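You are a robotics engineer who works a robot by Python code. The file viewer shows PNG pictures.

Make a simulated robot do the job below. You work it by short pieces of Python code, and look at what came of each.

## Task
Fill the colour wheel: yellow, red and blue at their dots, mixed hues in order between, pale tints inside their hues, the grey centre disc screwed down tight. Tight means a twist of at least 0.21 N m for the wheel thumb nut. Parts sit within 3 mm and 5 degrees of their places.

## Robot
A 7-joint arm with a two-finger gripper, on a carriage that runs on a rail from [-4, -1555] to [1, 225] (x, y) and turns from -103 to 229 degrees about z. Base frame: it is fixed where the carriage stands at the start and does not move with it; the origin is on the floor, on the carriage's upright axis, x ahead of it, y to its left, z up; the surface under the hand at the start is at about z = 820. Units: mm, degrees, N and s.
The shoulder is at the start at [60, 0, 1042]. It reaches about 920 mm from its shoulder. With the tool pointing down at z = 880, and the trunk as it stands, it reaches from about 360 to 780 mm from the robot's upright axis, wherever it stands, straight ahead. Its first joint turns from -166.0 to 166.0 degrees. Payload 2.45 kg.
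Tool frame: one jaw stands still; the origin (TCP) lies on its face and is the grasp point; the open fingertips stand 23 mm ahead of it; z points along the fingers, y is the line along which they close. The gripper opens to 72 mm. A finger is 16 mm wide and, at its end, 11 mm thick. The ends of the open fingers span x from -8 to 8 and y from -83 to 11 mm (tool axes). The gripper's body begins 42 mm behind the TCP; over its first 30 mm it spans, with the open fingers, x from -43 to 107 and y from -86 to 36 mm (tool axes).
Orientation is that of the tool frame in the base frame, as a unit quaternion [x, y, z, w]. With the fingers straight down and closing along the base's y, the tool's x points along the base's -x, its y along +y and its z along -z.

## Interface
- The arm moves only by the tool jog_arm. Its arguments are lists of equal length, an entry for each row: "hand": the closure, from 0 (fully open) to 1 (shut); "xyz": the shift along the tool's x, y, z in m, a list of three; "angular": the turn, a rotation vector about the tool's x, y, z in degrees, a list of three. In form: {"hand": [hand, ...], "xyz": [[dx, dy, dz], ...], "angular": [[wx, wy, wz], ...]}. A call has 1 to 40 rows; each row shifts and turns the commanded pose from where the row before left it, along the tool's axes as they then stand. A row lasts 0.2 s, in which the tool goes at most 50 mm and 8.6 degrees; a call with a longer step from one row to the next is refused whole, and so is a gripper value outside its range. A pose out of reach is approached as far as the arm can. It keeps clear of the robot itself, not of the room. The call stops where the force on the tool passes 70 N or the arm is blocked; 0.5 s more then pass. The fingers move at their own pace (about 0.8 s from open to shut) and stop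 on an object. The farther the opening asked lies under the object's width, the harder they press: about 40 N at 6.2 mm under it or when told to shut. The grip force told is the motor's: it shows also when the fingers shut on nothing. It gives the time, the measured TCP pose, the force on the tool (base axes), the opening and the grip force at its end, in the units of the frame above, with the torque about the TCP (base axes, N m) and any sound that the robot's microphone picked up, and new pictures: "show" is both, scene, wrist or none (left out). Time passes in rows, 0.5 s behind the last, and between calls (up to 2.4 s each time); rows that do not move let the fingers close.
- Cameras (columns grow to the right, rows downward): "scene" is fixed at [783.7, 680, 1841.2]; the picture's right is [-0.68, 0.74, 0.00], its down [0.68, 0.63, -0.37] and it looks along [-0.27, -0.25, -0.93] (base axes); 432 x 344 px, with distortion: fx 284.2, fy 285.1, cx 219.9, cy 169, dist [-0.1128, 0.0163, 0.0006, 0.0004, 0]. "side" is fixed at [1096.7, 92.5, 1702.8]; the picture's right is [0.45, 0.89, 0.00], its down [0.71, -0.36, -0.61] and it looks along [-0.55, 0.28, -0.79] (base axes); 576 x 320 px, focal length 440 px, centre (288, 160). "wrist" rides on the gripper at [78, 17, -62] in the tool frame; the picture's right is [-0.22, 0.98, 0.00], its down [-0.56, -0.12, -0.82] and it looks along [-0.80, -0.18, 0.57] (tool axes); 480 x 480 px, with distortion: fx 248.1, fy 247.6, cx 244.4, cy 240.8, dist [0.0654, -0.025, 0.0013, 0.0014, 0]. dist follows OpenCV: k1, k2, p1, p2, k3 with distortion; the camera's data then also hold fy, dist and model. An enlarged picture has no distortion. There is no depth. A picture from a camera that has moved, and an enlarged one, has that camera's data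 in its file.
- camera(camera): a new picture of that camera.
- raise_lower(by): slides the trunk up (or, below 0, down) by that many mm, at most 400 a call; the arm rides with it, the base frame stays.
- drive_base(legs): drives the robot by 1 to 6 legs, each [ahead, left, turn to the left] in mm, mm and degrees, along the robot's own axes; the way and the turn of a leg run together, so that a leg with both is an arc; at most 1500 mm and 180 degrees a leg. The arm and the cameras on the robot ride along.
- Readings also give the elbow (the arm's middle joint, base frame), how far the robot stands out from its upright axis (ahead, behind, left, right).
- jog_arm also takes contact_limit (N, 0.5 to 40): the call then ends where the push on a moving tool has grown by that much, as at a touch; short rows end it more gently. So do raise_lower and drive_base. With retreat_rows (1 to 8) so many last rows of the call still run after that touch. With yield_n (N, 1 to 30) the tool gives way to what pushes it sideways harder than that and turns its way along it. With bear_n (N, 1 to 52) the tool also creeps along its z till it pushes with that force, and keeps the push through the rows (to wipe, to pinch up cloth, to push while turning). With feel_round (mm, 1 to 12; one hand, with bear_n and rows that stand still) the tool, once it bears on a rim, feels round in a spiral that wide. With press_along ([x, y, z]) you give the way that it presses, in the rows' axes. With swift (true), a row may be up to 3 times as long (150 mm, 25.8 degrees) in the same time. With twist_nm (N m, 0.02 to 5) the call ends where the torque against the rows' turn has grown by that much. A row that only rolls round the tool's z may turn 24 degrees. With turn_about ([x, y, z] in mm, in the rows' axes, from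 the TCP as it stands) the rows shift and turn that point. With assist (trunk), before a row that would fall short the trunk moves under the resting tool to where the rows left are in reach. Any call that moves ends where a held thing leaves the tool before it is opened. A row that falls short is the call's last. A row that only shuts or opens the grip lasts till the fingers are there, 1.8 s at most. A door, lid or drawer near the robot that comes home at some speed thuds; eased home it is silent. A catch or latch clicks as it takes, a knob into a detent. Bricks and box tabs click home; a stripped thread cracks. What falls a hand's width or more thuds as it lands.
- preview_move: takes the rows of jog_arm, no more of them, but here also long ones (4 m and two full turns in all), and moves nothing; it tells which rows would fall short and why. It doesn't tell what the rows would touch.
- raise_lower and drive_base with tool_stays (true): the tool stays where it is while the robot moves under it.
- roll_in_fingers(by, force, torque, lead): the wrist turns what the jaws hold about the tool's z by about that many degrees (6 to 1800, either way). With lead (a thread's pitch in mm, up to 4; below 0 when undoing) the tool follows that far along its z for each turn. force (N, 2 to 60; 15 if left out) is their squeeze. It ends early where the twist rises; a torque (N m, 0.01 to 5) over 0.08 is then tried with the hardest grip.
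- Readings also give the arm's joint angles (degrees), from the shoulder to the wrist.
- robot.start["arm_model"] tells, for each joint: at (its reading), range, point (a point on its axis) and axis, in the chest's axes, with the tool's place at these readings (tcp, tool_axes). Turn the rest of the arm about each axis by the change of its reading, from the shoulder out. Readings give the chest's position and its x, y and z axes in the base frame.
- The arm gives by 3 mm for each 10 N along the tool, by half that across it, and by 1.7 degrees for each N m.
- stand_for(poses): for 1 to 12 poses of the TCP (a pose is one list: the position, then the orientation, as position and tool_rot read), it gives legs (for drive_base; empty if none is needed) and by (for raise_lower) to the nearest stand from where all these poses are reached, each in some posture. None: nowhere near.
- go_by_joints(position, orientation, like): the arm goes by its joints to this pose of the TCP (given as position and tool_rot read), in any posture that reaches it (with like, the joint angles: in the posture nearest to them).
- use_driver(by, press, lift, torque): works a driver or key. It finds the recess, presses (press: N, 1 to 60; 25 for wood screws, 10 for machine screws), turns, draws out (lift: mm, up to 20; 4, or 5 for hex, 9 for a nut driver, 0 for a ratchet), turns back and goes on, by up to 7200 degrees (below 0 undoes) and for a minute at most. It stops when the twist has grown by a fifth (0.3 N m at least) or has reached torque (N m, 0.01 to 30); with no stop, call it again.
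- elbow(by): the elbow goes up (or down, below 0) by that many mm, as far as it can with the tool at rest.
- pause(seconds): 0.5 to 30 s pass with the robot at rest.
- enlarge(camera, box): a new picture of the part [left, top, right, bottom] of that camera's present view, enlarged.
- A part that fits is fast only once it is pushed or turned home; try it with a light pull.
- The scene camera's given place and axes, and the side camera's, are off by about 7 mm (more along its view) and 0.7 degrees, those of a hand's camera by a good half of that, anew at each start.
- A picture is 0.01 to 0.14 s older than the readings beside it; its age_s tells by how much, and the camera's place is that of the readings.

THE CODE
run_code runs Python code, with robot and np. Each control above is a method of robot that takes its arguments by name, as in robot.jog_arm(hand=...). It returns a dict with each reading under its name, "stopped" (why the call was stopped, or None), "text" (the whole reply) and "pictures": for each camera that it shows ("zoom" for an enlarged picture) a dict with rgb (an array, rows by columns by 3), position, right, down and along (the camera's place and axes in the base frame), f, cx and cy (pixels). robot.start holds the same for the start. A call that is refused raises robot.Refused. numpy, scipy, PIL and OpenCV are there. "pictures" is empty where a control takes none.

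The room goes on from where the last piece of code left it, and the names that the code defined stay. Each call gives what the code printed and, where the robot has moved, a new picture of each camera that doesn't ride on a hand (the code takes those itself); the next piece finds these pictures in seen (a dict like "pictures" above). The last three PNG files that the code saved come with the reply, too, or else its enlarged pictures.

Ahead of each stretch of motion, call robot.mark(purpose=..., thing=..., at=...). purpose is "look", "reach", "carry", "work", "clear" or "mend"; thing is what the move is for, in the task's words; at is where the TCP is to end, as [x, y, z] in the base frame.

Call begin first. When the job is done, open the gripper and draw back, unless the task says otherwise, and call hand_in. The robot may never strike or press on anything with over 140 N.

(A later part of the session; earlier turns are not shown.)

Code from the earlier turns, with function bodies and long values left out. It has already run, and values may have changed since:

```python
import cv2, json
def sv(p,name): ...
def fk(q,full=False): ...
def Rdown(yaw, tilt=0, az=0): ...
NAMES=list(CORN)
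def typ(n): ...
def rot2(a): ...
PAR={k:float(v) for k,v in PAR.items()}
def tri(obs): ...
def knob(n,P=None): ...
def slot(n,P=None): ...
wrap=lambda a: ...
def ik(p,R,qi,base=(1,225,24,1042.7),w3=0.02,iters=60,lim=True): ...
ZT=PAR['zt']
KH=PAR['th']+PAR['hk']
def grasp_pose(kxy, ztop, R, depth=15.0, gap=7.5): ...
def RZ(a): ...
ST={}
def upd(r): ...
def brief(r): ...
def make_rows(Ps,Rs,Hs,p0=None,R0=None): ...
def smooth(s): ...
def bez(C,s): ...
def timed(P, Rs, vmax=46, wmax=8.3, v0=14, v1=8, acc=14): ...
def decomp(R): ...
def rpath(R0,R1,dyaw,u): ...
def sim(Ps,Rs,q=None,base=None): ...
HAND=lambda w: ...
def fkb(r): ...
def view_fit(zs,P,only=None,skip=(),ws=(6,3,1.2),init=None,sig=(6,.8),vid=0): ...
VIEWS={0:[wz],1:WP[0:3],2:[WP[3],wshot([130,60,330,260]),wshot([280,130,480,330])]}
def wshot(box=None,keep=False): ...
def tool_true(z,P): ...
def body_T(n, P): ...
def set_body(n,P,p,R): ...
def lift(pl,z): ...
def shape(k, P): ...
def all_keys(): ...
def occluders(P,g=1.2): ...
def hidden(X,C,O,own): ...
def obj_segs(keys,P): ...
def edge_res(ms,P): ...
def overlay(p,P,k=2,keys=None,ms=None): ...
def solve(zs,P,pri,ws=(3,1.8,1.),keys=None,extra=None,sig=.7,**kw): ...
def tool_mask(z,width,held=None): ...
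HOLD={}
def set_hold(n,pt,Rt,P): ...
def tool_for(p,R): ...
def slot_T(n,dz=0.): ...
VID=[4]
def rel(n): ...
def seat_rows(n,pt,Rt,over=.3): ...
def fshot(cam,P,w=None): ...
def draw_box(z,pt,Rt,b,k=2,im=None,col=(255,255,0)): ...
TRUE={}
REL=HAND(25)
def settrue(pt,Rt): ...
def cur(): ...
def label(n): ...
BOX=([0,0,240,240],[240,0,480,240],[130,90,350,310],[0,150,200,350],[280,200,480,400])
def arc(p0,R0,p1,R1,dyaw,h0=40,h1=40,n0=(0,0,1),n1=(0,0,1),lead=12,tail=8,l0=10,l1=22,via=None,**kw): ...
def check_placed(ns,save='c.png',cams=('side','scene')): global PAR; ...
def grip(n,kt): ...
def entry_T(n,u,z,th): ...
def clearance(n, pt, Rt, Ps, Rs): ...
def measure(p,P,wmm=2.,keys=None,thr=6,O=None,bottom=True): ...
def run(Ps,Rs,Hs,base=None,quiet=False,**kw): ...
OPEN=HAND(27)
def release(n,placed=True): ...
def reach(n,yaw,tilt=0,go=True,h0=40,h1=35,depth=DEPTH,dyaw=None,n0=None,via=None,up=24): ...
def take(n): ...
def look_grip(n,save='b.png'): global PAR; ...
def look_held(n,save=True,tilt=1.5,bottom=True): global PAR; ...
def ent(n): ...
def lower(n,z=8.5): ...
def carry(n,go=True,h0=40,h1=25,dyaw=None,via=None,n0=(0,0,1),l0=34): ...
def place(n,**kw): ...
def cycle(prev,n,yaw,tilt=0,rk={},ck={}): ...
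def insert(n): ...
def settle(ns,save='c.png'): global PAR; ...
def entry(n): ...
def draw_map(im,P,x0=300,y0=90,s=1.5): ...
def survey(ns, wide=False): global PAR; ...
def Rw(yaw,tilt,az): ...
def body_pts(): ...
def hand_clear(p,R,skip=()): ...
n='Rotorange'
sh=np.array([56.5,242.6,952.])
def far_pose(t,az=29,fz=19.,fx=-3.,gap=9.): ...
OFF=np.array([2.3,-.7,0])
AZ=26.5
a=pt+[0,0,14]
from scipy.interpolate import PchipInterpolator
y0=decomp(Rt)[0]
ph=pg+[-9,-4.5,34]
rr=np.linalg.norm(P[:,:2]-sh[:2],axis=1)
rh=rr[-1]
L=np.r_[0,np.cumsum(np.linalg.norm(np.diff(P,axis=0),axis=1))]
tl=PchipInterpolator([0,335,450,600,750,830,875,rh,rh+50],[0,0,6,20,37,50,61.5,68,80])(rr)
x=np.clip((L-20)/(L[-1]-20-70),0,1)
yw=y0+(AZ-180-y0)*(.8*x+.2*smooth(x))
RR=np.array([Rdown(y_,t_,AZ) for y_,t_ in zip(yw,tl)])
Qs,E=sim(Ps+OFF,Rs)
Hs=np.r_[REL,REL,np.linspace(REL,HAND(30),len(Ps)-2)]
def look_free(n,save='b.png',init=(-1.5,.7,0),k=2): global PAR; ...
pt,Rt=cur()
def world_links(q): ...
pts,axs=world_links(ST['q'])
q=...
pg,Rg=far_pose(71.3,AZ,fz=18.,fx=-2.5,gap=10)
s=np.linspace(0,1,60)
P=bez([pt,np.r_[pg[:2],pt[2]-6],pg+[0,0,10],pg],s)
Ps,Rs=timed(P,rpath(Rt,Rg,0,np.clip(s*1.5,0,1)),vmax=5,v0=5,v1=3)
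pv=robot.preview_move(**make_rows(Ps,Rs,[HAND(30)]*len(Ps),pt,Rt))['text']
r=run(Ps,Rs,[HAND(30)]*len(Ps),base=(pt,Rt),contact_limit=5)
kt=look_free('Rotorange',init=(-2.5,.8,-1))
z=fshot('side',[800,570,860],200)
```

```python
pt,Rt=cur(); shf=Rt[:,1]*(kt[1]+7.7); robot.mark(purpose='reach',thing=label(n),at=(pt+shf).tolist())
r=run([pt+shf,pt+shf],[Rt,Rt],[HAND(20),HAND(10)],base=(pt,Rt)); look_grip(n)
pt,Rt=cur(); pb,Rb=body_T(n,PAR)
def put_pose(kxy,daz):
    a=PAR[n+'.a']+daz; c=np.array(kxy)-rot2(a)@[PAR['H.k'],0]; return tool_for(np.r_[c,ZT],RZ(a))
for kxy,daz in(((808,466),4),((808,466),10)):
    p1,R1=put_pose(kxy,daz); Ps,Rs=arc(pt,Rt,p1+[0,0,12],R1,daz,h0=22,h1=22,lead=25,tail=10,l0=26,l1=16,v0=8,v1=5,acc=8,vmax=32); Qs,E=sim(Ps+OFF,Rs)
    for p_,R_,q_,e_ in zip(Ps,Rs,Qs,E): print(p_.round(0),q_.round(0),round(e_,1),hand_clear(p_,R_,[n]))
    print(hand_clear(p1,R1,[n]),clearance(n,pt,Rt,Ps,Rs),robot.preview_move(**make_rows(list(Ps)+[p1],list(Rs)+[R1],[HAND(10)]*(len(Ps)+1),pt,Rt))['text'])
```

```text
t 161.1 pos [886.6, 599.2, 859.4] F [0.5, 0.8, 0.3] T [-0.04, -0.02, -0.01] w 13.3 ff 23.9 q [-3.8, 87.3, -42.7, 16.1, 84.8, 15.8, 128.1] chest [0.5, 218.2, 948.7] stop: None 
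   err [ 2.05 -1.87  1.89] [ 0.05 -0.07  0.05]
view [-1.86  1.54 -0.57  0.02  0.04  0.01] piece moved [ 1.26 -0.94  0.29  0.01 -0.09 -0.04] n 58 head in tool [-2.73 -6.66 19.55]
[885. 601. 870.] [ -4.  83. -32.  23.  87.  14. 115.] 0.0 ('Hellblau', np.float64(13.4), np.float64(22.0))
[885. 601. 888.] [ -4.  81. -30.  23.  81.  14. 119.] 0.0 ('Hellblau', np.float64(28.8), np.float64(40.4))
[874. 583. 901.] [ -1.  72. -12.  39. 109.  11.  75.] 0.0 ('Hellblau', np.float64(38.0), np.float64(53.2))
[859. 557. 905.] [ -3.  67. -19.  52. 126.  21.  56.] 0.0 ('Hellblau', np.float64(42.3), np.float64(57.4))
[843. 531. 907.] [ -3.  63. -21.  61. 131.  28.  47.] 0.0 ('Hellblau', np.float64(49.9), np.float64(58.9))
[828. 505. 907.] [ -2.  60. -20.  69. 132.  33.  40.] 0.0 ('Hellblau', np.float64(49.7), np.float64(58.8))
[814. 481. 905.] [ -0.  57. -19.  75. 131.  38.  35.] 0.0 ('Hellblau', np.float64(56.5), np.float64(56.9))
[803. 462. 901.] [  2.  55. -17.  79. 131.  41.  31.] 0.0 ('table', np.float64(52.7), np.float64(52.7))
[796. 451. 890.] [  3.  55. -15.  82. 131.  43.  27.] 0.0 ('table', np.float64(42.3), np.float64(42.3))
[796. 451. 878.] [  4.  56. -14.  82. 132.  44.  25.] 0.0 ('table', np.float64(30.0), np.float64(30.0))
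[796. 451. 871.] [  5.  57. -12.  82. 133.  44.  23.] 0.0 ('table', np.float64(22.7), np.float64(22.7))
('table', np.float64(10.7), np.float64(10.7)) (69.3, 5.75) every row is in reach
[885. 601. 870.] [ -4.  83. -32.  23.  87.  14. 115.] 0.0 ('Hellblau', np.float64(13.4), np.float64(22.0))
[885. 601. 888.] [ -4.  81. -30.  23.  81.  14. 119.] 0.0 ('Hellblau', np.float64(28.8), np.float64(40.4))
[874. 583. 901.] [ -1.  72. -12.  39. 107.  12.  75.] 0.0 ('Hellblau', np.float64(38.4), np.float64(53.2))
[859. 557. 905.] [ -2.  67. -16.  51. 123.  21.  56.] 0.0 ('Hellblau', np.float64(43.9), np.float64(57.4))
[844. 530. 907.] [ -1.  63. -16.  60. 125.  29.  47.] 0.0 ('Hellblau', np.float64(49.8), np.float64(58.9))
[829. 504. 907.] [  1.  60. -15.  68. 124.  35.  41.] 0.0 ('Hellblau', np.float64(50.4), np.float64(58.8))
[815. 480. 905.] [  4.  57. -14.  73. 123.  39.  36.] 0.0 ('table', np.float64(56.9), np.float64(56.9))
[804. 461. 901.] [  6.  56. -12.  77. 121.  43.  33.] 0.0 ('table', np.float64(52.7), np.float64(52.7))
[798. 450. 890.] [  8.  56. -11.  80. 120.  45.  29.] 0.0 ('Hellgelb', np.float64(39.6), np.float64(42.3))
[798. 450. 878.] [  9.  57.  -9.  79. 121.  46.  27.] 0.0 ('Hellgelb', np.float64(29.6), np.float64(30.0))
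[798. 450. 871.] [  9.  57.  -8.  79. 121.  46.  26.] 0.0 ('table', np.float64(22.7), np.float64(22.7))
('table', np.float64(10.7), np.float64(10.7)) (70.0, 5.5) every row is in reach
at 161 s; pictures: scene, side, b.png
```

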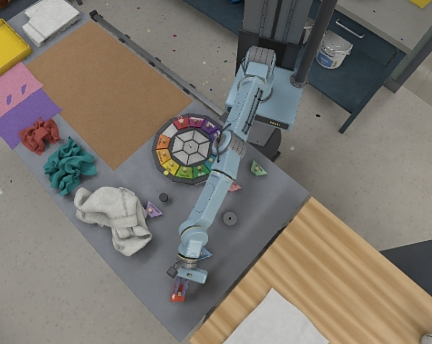

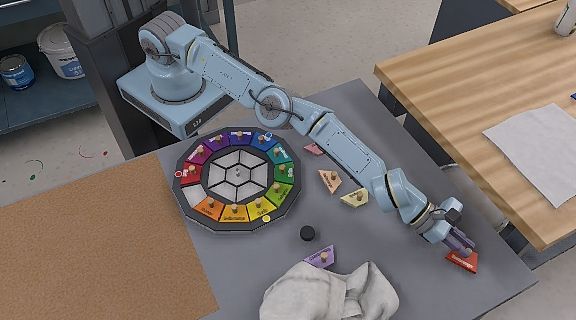

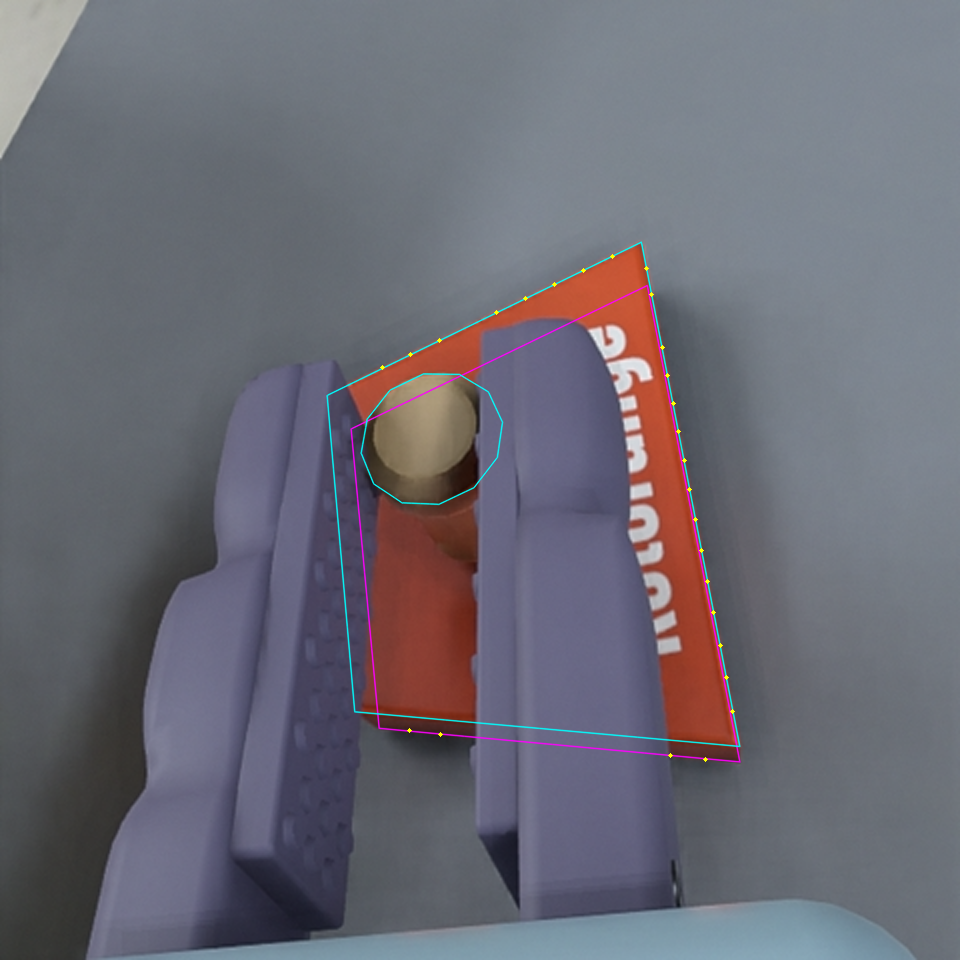

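```python
G2=HAND(10); daz=7; p1,R1=put_pose((808,466),daz); Ps,Rs=arc(pt,Rt,p1+[0,0,12],R1,daz,h0=22,h1=22,lead=25,tail=10,l0=26,l1=16,v0=8,v1=5,acc=8,vmax=32)
robot.mark(purpose='carry',thing=label(n),at=p1.tolist()); r=run(Ps,Rs,[G2]*len(Ps),base=(pt,Rt)); assert r['stopped'] is None and r['width']>12
pt,Rt=look_held(n); pb,Rb=body_T(n,PAR); print('piece',pb,[PAR[n+k] for k in('.a','.rx','.ry')],hand_clear(pt,Rt,[n]))
z=fshot('side',[740,420,860],200); sv(cv2.resize(z['rgb'],None,fx=2,fy=2,interpolation=cv2.INTER_CUBIC),'b.png')
```

```text
t 164.1 pos [798.3, 450.8, 870.9] F [0.2, 0.2, -0.2] T [0.03, -0.01, 0.02] w 13.3 ff 24.4 q [-7.8, 63.2, -37.9, 80.4, 126.8, 58.1, 39.4] chest [1.0, 218.0, 951.6] stop: None 
   err [1.32 0.14 0.09] [-0.2  -0.09  0.25]
  view [-2.74  0.73 -1.    0.03  0.04  0.03] sd [0.29 0.4  0.25] n 82 med 0.19 | in-hand change [-0.04 -0.04 -0.01  0.05 -0.07  0.09] n 55
piece [808.88 463.65 831.71] [-53.06308932812166, -0.21980982724409545, -0.022348367736522035] ('table', np.float64(21.8), np.float64(21.8))
at 164 s; pictures: scene, side, a.png, b.png
```

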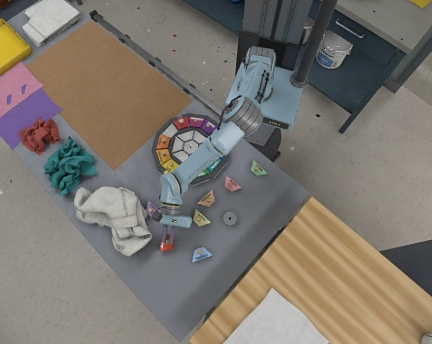

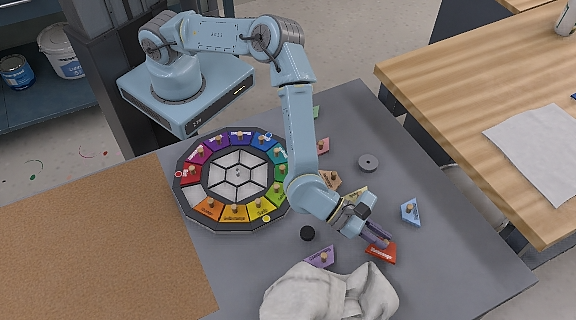

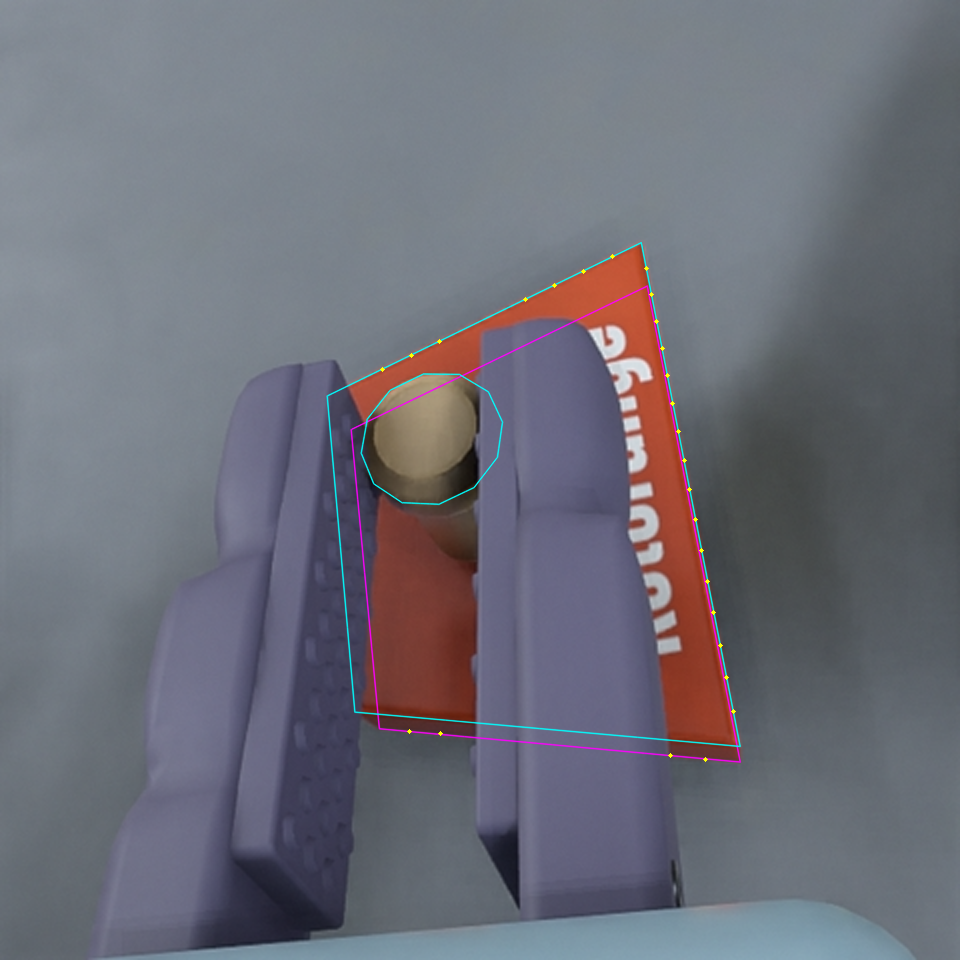

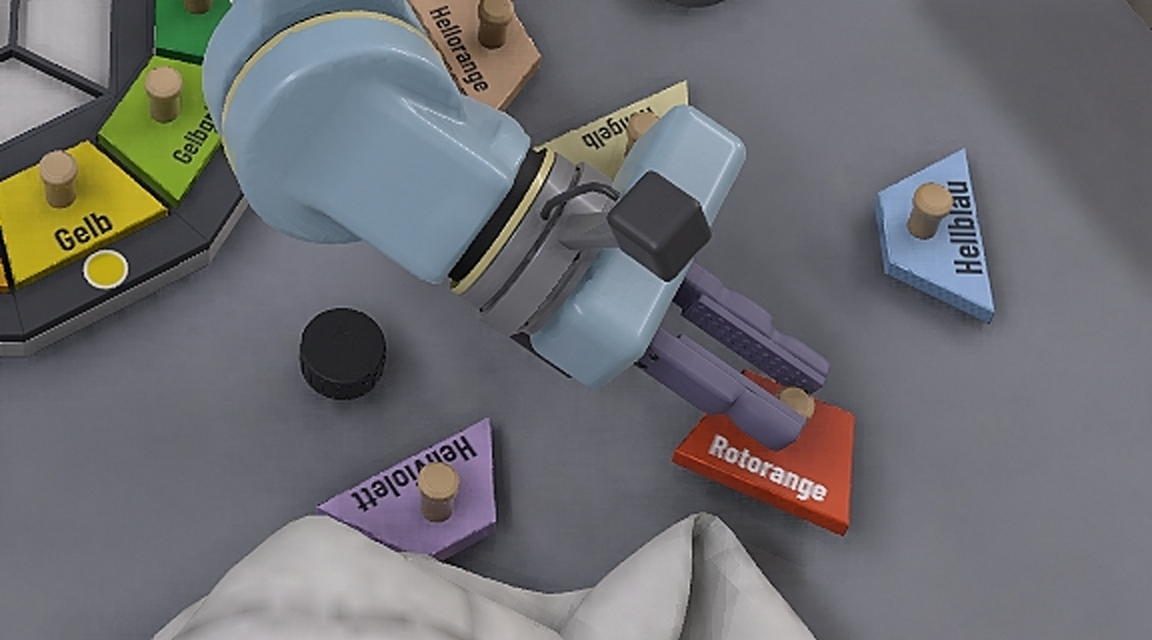

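```python
pt,Rt=cur(); dz=pb[2]-ZT+.8
Ps=[pt-[0,0,dz*u] for u in(.3,.55,.75,.9,1.)]; r=run(Ps,[Rt]*5,[G2]*5,base=(pt,Rt),contact_limit=3)
pt,Rt=look_held(n,save=False); pb,Rb=body_T(n,PAR); print('piece',pb,[PAR[n+k] for k in('.a','.rx','.ry')])
Rg=Rdown(50-180,28,50); hd=np.r_[knob(n),ZT+KH-2.5]; h0=Rt.T@(hd-pt); print(h0)
u=np.linspace(0,1,9)[1:]; Rs=rpath(Rt,Rg,0,.6*u+.4*smooth(u)); hs=[h0+(np.array([0,-10.,11])-h0)*[x,min(1,x*8),x] for x in u]; Ps=[hd-R@h for R,h in zip(Rs,hs)]
Qs,E=sim(np.array(Ps)+OFF,Rs)
for p_,R_,q_,e_ in zip(Ps,Rs,Qs,E): print(p_.round(0),q_.round(0),round(e_,1),hand_clear(p_,R_,[n]))
print(robot.preview_move(**make_rows(Ps,Rs,[OPEN]*len(Ps),pt,Rt))['text'])
```

```text
t 165.5 pos [797.8, 452.0, 859.8] F [0.7, -0.9, 0.7] T [0.04, 0.02, -0.01] w 13.3 ff 23.5 q [-7.6, 64.4, -37.6, 79.8, 127.7, 58.2, 38.6] chest [1.1, 218.0, 951.6] stop: None 
   err [2.33 0.41 1.78] [-0.05  0.02  0.12]
  view [-0.89  0.65 -0.75  0.04  0.02  0.01] sd [0.4  0.39 0.27] n 90 med 0.29 | in-hand change [ 0.01  0.01 -0.    0.01  0.    0.  ] n 56
piece [810.26 464.84 820.88] [-52.95857971031453, -0.15262708052308677, -0.02440840035458175]
[-2.98 -6.59 19.61]
[800. 451. 860.] [ -3.  62. -31.  78. 120.  52.  41.] 0.0 ('table', np.float64(15.2), np.float64(15.2))
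[802. 451. 860.] [  0.  60. -26.  75. 109.  46.  49.] 0.0 ('table', np.float64(20.9), np.float64(20.9))
[805. 452. 861.] [  2.  60. -23.  70.  93.  42.  63.] 0.0 ('table', np.float64(20.6), np.float64(20.6))
[807. 453. 861.] [  3.  61. -23.  65.  76.  43.  77.] 0.0 ('table', np.float64(19.4), np.float64(19.4))
[808. 455. 861.] [  2.  63. -25.  58.  61.  49.  89.] 0.0 ('table', np.float64(18.3), np.float64(18.3))
[810. 456. 861.] [  3.  65. -27.  51.  48.  56.  97.] 0.0 ('table', np.float64(17.2), np.float64(17.2))
[811. 457. 860.] [  4.  68. -27.  43.  38.  64. 103.] 0.0 ('table', np.float64(16.1), np.float64(16.1))
[812. 458. 860.] [  5.  71. -27.  34.  29.  71. 106.] 0.0 ('table', np.float64(15.1), np.float64(15.1))
every row is in reach
at 166 s; pictures: scene, side, 675_zoom.png, 676_zoom.png, 677_zoom.png
```

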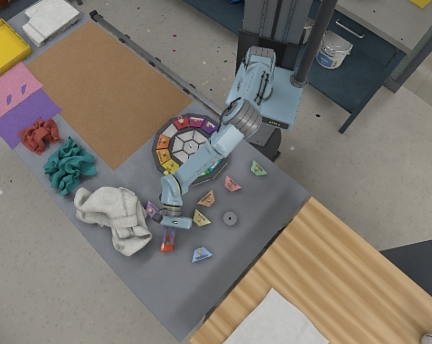

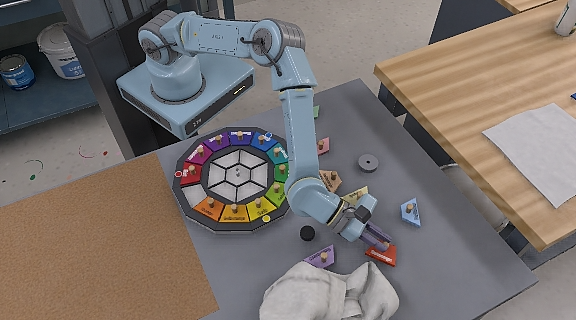

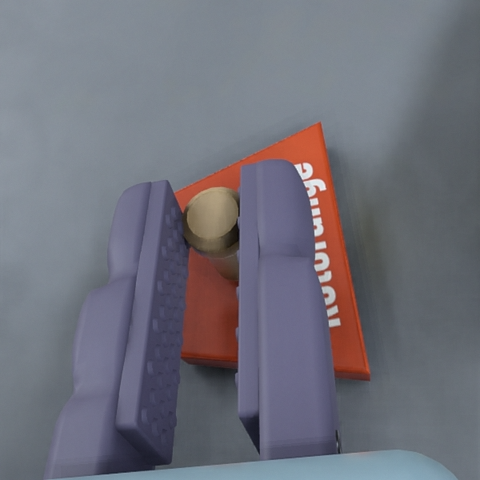

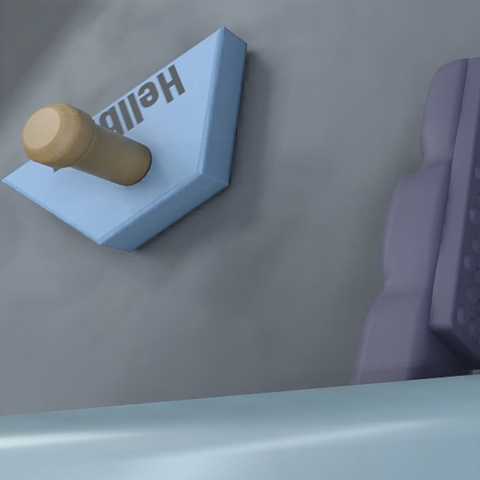

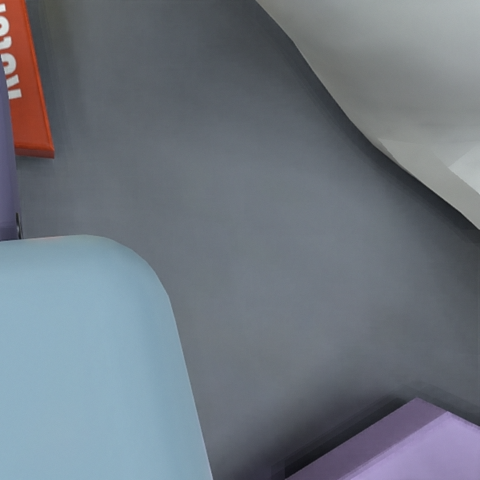

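```python
hs=[h0+(np.array([0,-11.5,11])-h0)*[x,min(1,x*8),x] for x in u]; Ps=[hd-R@h for R,h in zip(Rs,hs)]
robot.mark(purpose='reach',thing=label(n),at=Ps[-1].tolist())
r=run([pt]+Ps,[Rt]+list(Rs),[HAND(28)]*(len(Ps)+1),base=(pt,Rt)); HOLD.clear()
PAR[n+'.z']=PAR[n+'.rx']=PAR[n+'.ry']=0.
kt=look_free(n)
assert -14<kt[1]<-7 and abs(kt[0])<4
grip(n,kt); carry(n,go=False)
```

```text
t 168.0 pos [815.5, 454.4, 860.5] F [-0.5, 0.0, 0.5] T [-0.04, 0.01, -0.03] w 28.4 ff 0.0 q [1.1, 75.4, -50.3, 31.1, 48.6, 80.1, 100.6] chest [0.9, 218.0, 951.6] stop: None 
   err [ 2.14 -2.26  0.75] [-0.18  0.33 -0.  ]
  view [-2.25  1.26 -0.22  0.06  0.01 -0.11] n 96 med 0.33 piece moved [ 0.01  0.11 -0.27] good 51 of 59 head in tool [  0.55 -11.94  11.88]
t 169.4 pos [811.7, 456.6, 858.9] F [0.1, -0.2, 0.0] T [0.01, 0.0, -0.03] w 14.2 ff 19.6 q [0.1, 74.6, -50.0, 33.6, 49.0, 79.1, 99.8] chest [1.1, 218.0, 951.6] stop: None 
   err [ 1.75 -1.96 -1.38] [-0.07 -0.09 -0.03]
view [-1.19  2.05  0.26  0.06  0.05  0.  ] piece moved [ 1.25 -0.22  0.3   0.02  0.05 -0.09] n 57 head in tool [ 1.17 -6.85 10.94]
carry Rotorange 15 rows; turn -33 q end [ 41.  21.   1. 131.  66.  10.  77.] J7 range 77.0 104.0 clear (17.5, 12.25) every row is in reach
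[[810. 459. 876. 812. 465. 838.   1.  71. -42.  35.  41.  77. 101.]
 [809. 457. 905. 810. 463. 866.   2.  69. -38.  34.  35.  78. 104.]
 [783. 432. 920. 785. 438. 881.   0.  60. -34.  52.  35.  70. 101.]
 [752. 401. 926. 754. 406. 888.  -0.  52. -31.  66.  35.  61. 100.]
 [720. 370. 930. 723. 375. 891.   0.  45. -29.  78.  36.  53. 100.]
 [688. 339. 932. 691. 343. 893.   2.  40. -27.  88.  37.  46. 100.]
 [656. 308. 933. 660. 311. 894.   4.  35. -25.  97.  38.  40. 101.]
 [624. 277. 933. 628. 279. 894.   7.  30. -23. 105.  39.  35. 101.]
 [593. 246. 933. 597. 247. 894.  10.  26. -22. 112.  40.  30. 101.]
 [561. 214. 931. 565. 216. 892.  14.  23. -20. 118.  42.  25.  99.]
 [532. 186. 929. 536. 187. 890.  20.  20. -17. 123.  45.  22.  97.]
 [509. 164. 924. 514. 164. 886.  25.  18. -14. 127.  48.  19.  93.]
 [493. 148. 915. 498. 148. 876.  31.  18. -10. 129.  53.  16.  88.]
 [493. 148. 899. 497. 147. 860.  37.  19.  -3. 130.  61.  12.  81.]
 [493. 148. 890. 497. 147. 851.  41.  21.   1. 131.  66.  10.  77.]]
at 169 s; pictures: scene, side, b.png
```

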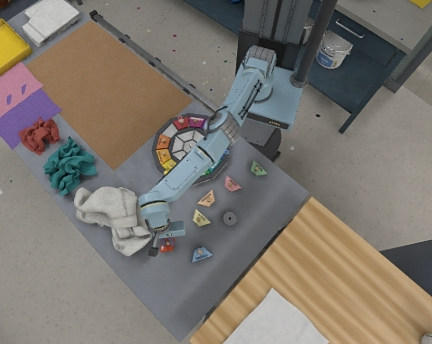

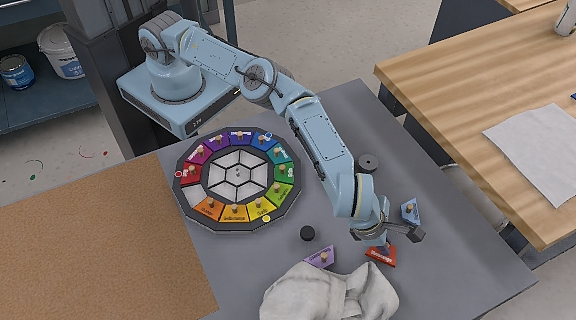

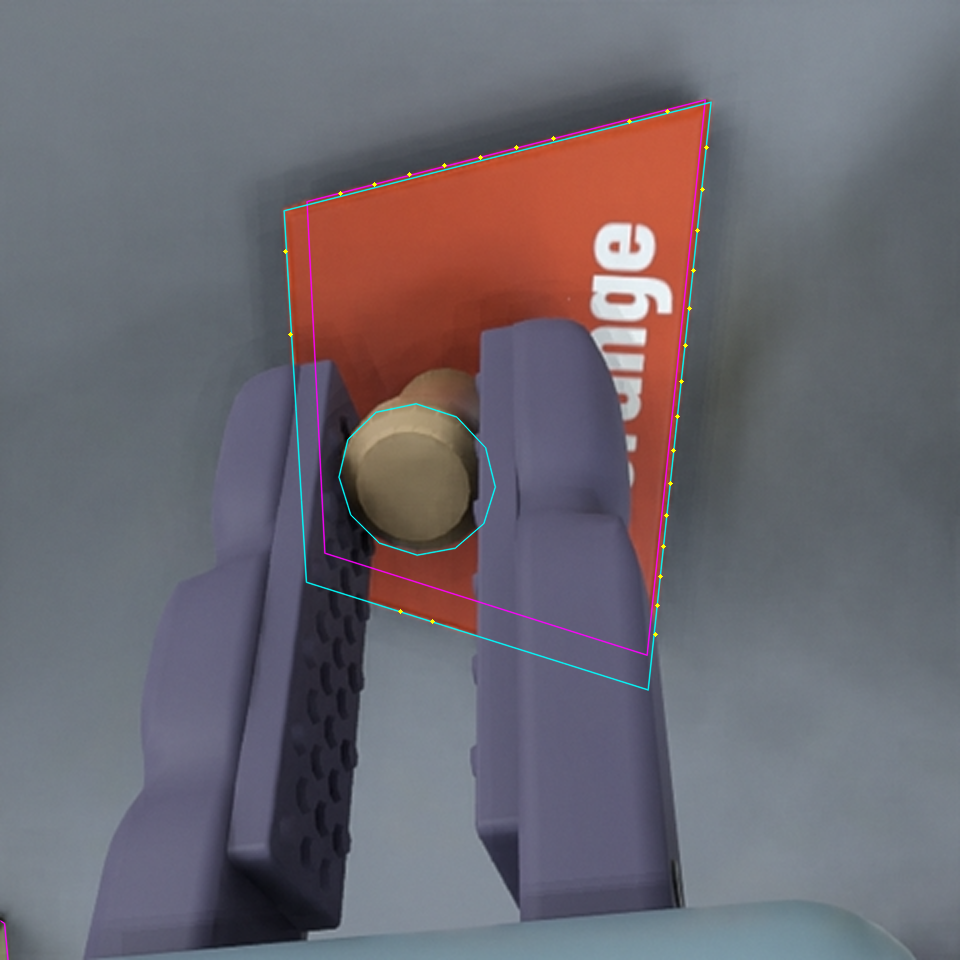

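```python
print(hand_clear(*tool_for(*entry_T(n,0,2,7)),[n]))
place('Rotorange')
```

```text
('Rot', np.float64(25.0), np.float64(27.7))
carry Rotorange 15 rows; turn -33 q end [ 41.  21.   1. 131.  66.  10.  77.] J7 range 77.0 104.0 clear (17.5, 12.25) every row is in reach
t 173.0 pos [495.5, 144.5, 888.9] F [0.1, -1.3, 0.3] T [0.0, -0.03, 0.0] w 13.3 ff 19.4 q [-8.8, 36.2, -63.2, 130.2, 77.5, 47.7, 53.1] chest [1.0, 218.0, 951.9] stop: None 
   err [ 2.99 -3.02 -0.99] [-0.01 -0.1  -0.03]
  view [-1.11  1.84 -0.1   0.11 -0.05 -0.05] sd [0.19 0.18 0.1 ] n 417 med 0.09 | in-hand change [ 0.14  0.02  0.12  0.04  0.04 -0.22] n 59
hover error [ 2.12 -0.91 -1.12] [ 0.08 -0.22 -0.08]
  view [-0.1   0.41  0.04  0.02 -0.07 -0.05] sd [0.16 0.17 0.09] n 421 med 0.09 | in-hand change [-0.06  0.01  0.05 -0.04  0.04  0.05] n 59
rim error [-0.12  0.73  0.46] F [0.4, 0.0, 0.3]
t 175.5 pos [492.1, 145.1, 873.7] F [0.6, -0.7, 3.5] T [-0.03, -0.06, -0.03] w 13.3 ff 19.9 q [-2.5, 36.9, -58.4, 129.9, 76.0, 54.3, 50.9] chest [1.0, 217.9, 952.0] stop: None 
   err [-0.47 -2.18  1.32] [ 0.14 -0.   -0.1 ]
  view [-0.22  1.81 -0.09  0.   -0.14  0.03] sd [0.14 0.14 0.09] n 416 med 0.1 | in-hand change [ 0.17 -0.01  0.06  0.19  0.01 -0.3 ] n 46
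Rotorange piece - slot [-0.26 -0.2   1.71] [ 0.16 -0.36  0.03]
SEATED
at 175 s; pictures: scene, side, a.png
```

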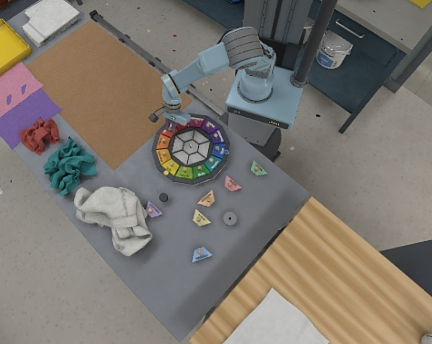

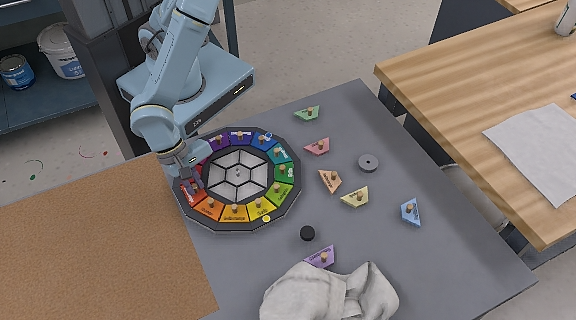

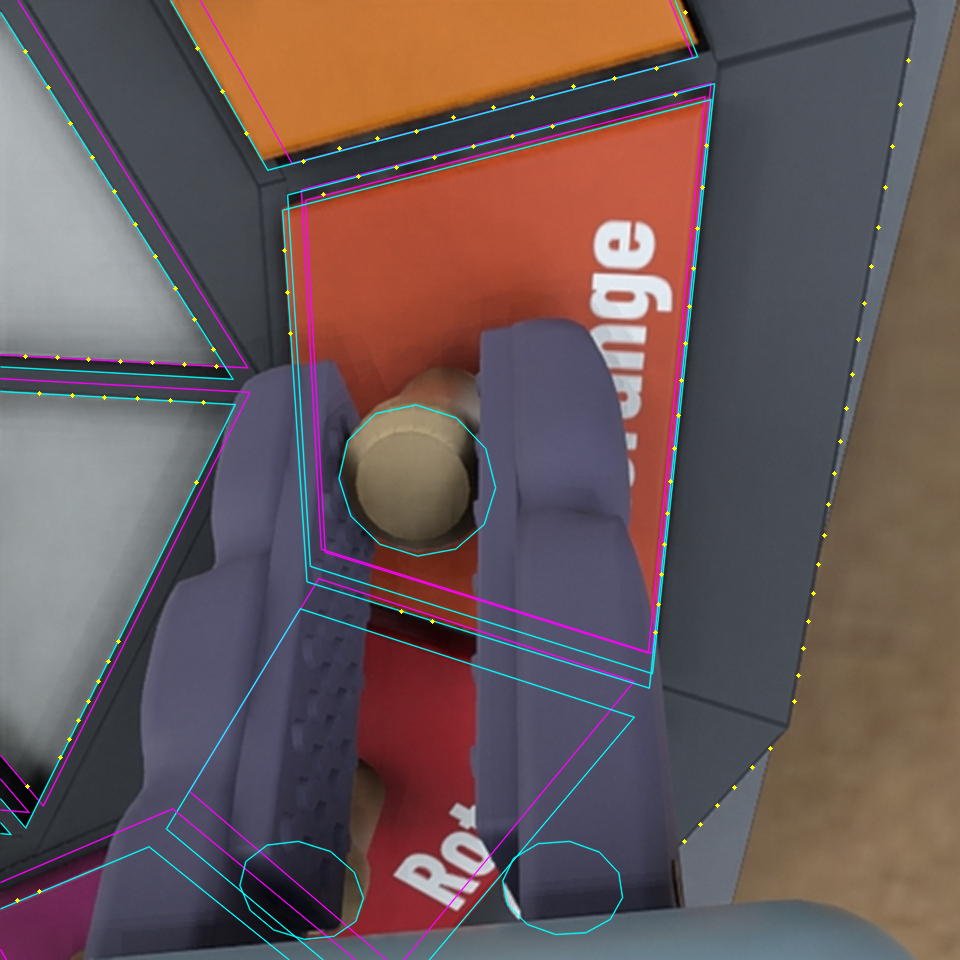

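```python
survey(['Hellrot','Hellorange','Hellviolett','Hellblau','Hellgelb','Hellgruen','disc'])
def cycle(prev,n,yaw,tilt=0,rk={},ck={}):
    release(prev); reach(n,yaw,tilt,**rk); settle([prev]); take(n); place(n,**ck)
cycle('Rotorange','Hellrot',-110,rk=dict(n0=-cur()[1][:,2]*.25+[0,0,.75]))
```

```text
survey Hellrot (array([ 0.02, -0.01,  0.04]), 82, 85)
survey Hellorange (array([-0.11, -0.02,  0.14]), 90, 92)
survey Hellviolett (array([-0.03,  0.13,  0.02]), 64, 75)
survey Hellblau (array([-0.08,  0.01,  0.1 ]), 87, 87)
survey Hellgelb (array([-0.07,  0.01, -0.  ]), 90, 95)
survey Hellgruen (array([-0.04, -0.01, -0.01]), 86, 87)
survey disc (array([ 0.07, -0.03]), 32, 34)
t 177.0 pos [492.1, 144.0, 872.9] F [0.1, 0.1, -0.4] T [-0.02, -0.02, 0.01] w 24.8 ff 0.0 q [-2.1, 37.0, -58.4, 129.6, 75.5, 54.5, 51.0] chest [1.1, 218.0, 951.9] stop: None 
   err [-0.56 -0.97 -2.11] [-0.05  0.16  0.17]
reach Hellrot 12 rows; turn 54 q end [-13.  34. -13. 102.  -3.  53. 115.] J7 range 58.0 115.0 every row is in reach
t 180.0 pos [507.7, 477.8, 882.4] F [0.5, -0.3, 0.4] T [-0.01, 0.0, -0.01] w 26.7 ff 0.1 q [-39.5, 45.5, -54.8, 101.9, 25.8, 66.9, 81.6] chest [1.1, 218.0, 951.9] stop: None 
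   err [-2.32 -2.41 -2.13] [0.12 0.23 0.46]
  view [-0.7   1.07  0.92  0.06 -0.03 -0.05] n 410 med 0.25 piece moved [ 0.01 -0.01 -0.1 ] good 75 of 75 head in tool [ 2.23 -6.26 33.22]
hover error [-3.05 -1.25 -1.29] [0.07 0.11 0.4 ]
placed Rotorange xya [-0.55  0.56  0.27] free z rx ry [0.49 0.28 0.14]
t 181.8 pos [511.3, 479.1, 859.4] F [-1.1, -0.3, 0.3] T [0.0, 0.01, 0.0] w 13.6 ff 15.7 q [-38.4, 47.8, -53.3, 102.0, 28.8, 64.7, 81.4] chest [1.1, 218.0, 951.9] stop: None 
   err [ 1.27 -1.09 -1.13] [-0.13  0.19  0.05]
view [-0.44  1.36  1.23 -0.01 -0.03 -0.15] piece moved [ 1.9  -1.26 -0.34 -0.04 -0.07  0.01] n 68 head in tool [-1.12 -7.09 10.63]
carry Hellrot 12 rows; turn 63 q end [ 15.  25. -10. 119. -17.  47.  38.] J7 range 36.0 91.0 clear (17.2, 11.75) every row is in reach
t 184.6 pos [473.3, 226.6, 889.2] F [-0.1, 0.3, -0.4] T [-0.02, -0.02, -0.03] w 13.6 ff 15.5 q [-10.2, 30.5, -42.7, 118.4, 5.5, 49.8, 14.7] chest [1.1, 218.1, 951.6] stop: None 
   err [-0.78 -0.74 -0.02] [-0.31  0.12 -0.23]
  view [-0.45  1.72  0.01  0.11  0.01 -0.06] sd [0.1  0.1  0.11] n 467 med 0.16 | in-hand change [ 0.17 -0.03  0.04 -0.01  0.21 -0.08] n 75
hover error [-1.35  0.98 -0.12] [-0.14  0.01 -0.12]
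  view [-0.66  0.62 -0.03  0.18  0.02 -0.03] sd [0.09 0.1  0.11] n 453 med 0.2 | in-hand change [-0.07  0.03  0.04 -0.15  0.2   0.28] n 71
rim error [ 0.47 -0.7   1.1 ] F [-0.1, -0.4, -0.1]
t 187.0 pos [473.6, 225.9, 874.9] F [-2.3, 0.1, 2.7] T [0.0, 0.05, -0.05] w 13.6 ff 15.9 q [-2.6, 29.1, -36.0, 120.9, 15.0, 44.0, 7.9] chest [0.9, 217.8, 951.6] stop: None 
   err [ 0.62 -0.03  1.  ] [-0.26  0.15  0.12]
  view [ 0.46  0.92  0.27  0.14  0.01 -0.03] sd [0.08 0.1  0.1 ] n 461 med 0.19 | in-hand change [-0.53 -0.73  0.17 -0.45 -1.31  1.03] n 40
Hellrot piece - slot [0.51 0.27 1.81] [-1.47  1.1  -0.4 ]
SEATED
at 187 s; pictures: scene, side, c.png, b.png, a.png
```

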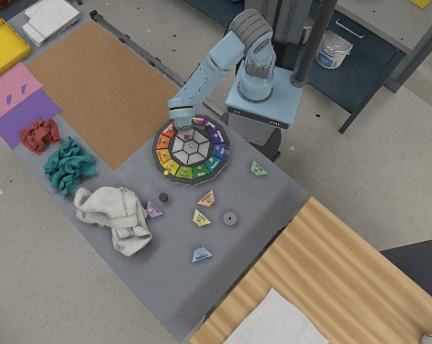

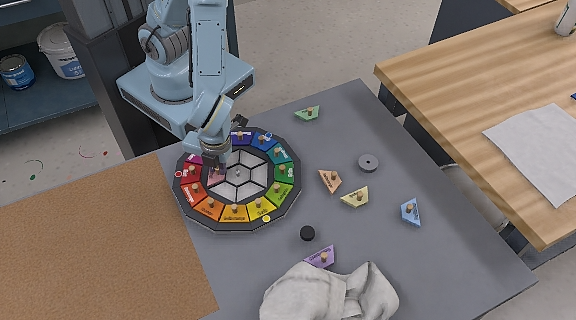

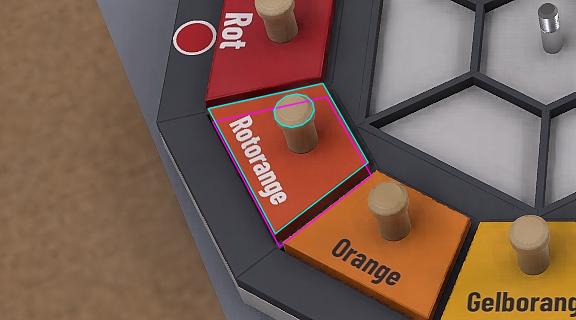

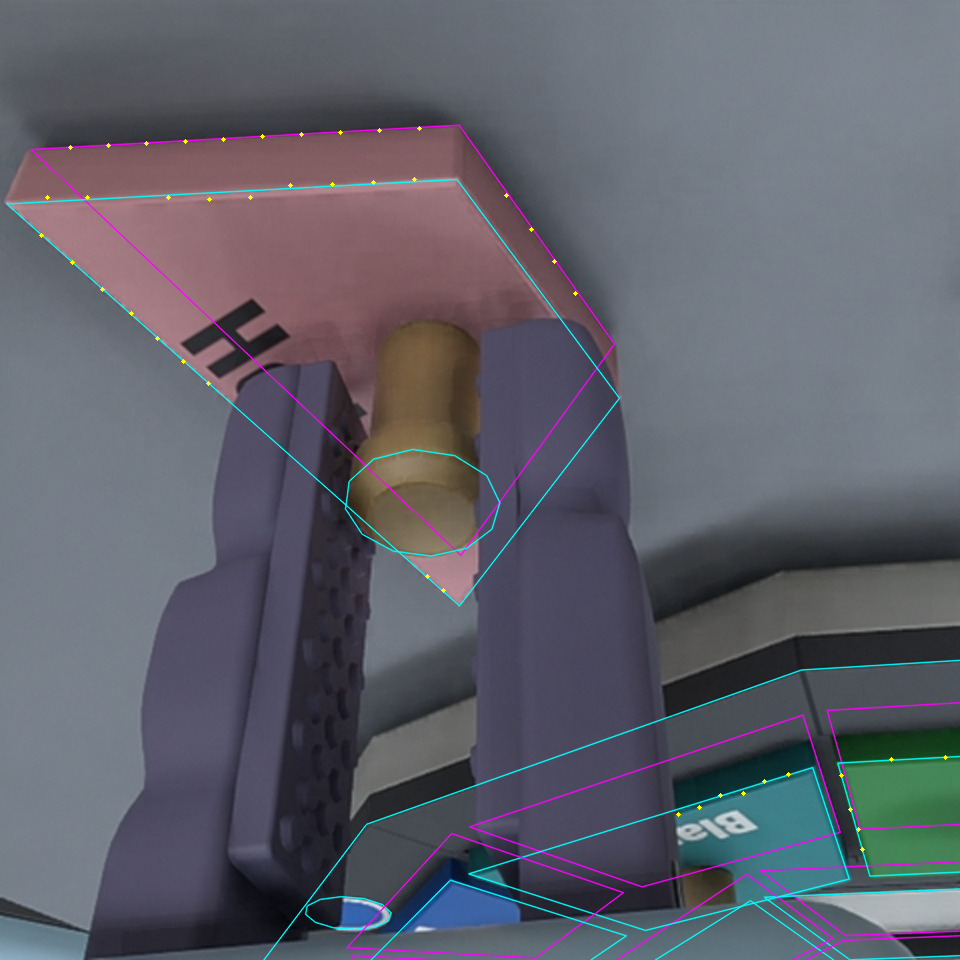

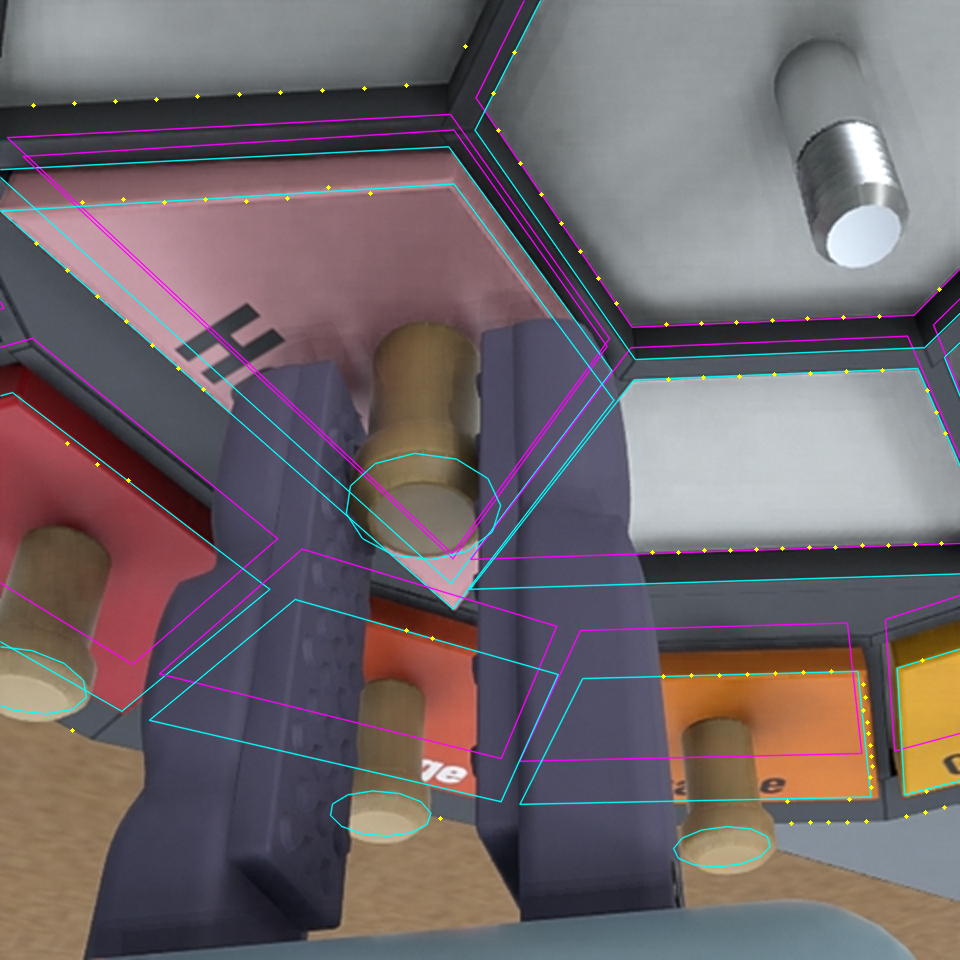

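```python
def entry(n):
    S,th=ent(n); k=th/7; o=0 if typ(n)=='H' else .25
    L=[(S,5.6,7),(S*.8,3.3,7),(S*.35,2.7,7),(-.1+o,2.3,6.3),(-.35+o,1.8,4),(-.35+o,1.2,1.5),(-.1+o,.5,0)]
    T=[tool_for(*entry_T(n,u,z,t*k)) for u,z,t in L]
    return [t[0] for t in T],[t[1] for t in T]
cycle('Hellrot','Hellorange',-47)
release('Hellorange'); reach('Hellviolett',-20,11); settle(['Hellorange']); sv(cv2.resize(wshot()['rgb'],None,fx=2,fy=2,interpolation=cv2.INTER_CUBIC),'a.png')
```

```text
t 187.9 pos [475.0, 228.1, 874.8] F [-0.2, -0.2, 1.0] T [-0.03, 0.0, 0.04] w 24.7 ff 0.0 q [-2.9, 29.1, -36.1, 120.9, 14.9, 44.1, 8.2] chest [1.1, 218.1, 951.6] stop: None 
   err [-0.48 -0.22 -1.69] [-0.1   0.07  0.08]
reach Hellorange 11 rows; turn 0 q end [ -5.  43. -10.  82.  -9.  65.  46.] J7 range 11.0 46.0 every row is in reach
t 190.7 pos [601.9, 470.5, 886.4] F [0.0, -0.1, 0.6] T [-0.02, 0.0, 0.01] w 26.6 ff 0.0 q [-17.9, 46.9, -32.6, 81.9, 8.1, 69.3, 30.7] chest [1.1, 218.0, 951.6] stop: None 
   err [-2.9   0.19  1.87] [-0.14 -0.32  0.48]
  view [-0.33  1.37 -0.93  0.06  0.05 -0.1 ] n 413 med 0.14 piece moved [-0.12  0.04  0.09] good 86 of 89 head in tool [-3.25 -7.53 35.32]
hover error [-3.41  1.55  0.83] [ 0.01 -0.17  0.29]
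placed Hellrot xya [ 0.19  0.36 -0.02] free z rx ry [ 0.04 -0.18  0.01]
t 193.0 pos [607.0, 469.2, 859.3] F [-0.3, -0.3, 0.4] T [-0.04, 0.0, -0.04] w 14.1 ff 18.5 q [-17.7, 49.5, -32.9, 82.3, 11.2, 66.7, 30.3] chest [1.1, 218.0, 951.9] stop: None 
   err [ 2.32 -1.15 -1.23] [ 0.06 -0.15 -0.03]
view [-1.97  1.17  0.33  0.03  0.03 -0.09] piece moved [ 1.35  1.28 -0.82 -0.   -0.06 -0.15] n 76 head in tool [ 0.2  -7.11  9.53]
carry Hellorange 11 rows; turn 38 q end [ 15.  26.  -9. 116. -15.  40.   3.] J7 range 1.0 33.0 clear (17.3, 10.0) every row is in reach
t 195.6 pos [518.0, 229.3, 887.5] F [-0.1, -0.8, -0.2] T [0.02, -0.04, -0.04] w 14.1 ff 19.0 q [1.1, 29.3, -28.1, 114.6, 1.3, 40.9, -13.0] chest [1.1, 218.0, 951.9] stop: None 
   err [ 2.07 -2.15 -0.91] [-0.27  0.18  0.24]
  view [-0.82  0.91 -0.34  0.16  0.04 -0.04] sd [0.09 0.12 0.11] n 421 med 0.24 | in-hand change [0.07 0.22 0.   0.52 0.45 0.2 ] n 79
hover error [ 1.04 -1.16 -1.41] [-0.04  0.27  0.16]
  view [ 0.12  0.67 -0.55  0.16  0.08 -0.16] sd [0.09 0.11 0.11] n 433 med 0.23 | in-hand change [-0.05  0.02  0.02 -0.04  0.1   0.2 ] n 77
rim error [ 0.33 -0.49  1.46] F [-0.4, 0.4, -0.2]
t 198.3 pos [518.4, 230.0, 873.9] F [0.2, -0.5, -0.6] T [-0.01, -0.02, 0.02] w 14.1 ff 18.7 q [8.1, 30.7, -22.4, 112.9, 5.4, 45.4, -19.7] chest [1.2, 218.0, 951.9] stop: None 
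   err [1.54 0.11 1.11] [ 0.03 -0.14  0.19]
  view [-1.45  0.38 -0.04  0.07  0.09 -0.16] sd [0.09 0.11 0.09] n 406 med 0.24 | in-hand change [-0.18 -0.3   0.02 -0.58 -0.59  0.04] n 45
Hellorange piece - slot [-0.12  0.07  1.41] [-0.43 -0.02 -0.42]
SEATED
t 199.2 pos [517.8, 230.8, 875.6] F [0.1, 0.1, 0.9] T [-0.02, -0.03, 0.0] w 24.9 ff 0.1 q [7.8, 30.6, -22.5, 112.7, 5.2, 45.7, -19.4] chest [1.0, 218.1, 951.9] stop: None 
   err [ 0.7  -1.44  0.4 ] [-0.26 -0.19  0.03]
reach Hellviolett 11 rows; turn -10 q end [ 11.  61.  -9.  46. -18.  75.   7.] J7 range -18.0 7.0 every row is in reach
t 202.1 pos [775.5, 347.0, 886.2] F [0.1, 0.6, 0.4] T [-0.02, -0.01, -0.02] w 26.7 ff 0.1 q [5.3, 63.2, -26.7, 43.7, -2.3, 78.8, -1.2] chest [1.1, 218.0, 951.7] stop: None 
   err [ 1.62 -0.94  1.86] [-0.17 -0.04  0.08]
  view [-1.47  1.32 -1.1   0.01  0.04  0.02] n 74 med 0.43 piece moved [ 0.04 -0.05 -0.16] good 57 of 80 head in tool [ 4.66 -9.19 34.78]
hover error [0.14 0.42 0.7 ] [-0.17  0.02 -0.02]
placed Hellorange xya [-0.18 -0.19  0.23] free z rx ry [ 0.24 -0.16  0.1 ]
at 202 s; pictures: scene, side, b.png, c.png, a.png
```

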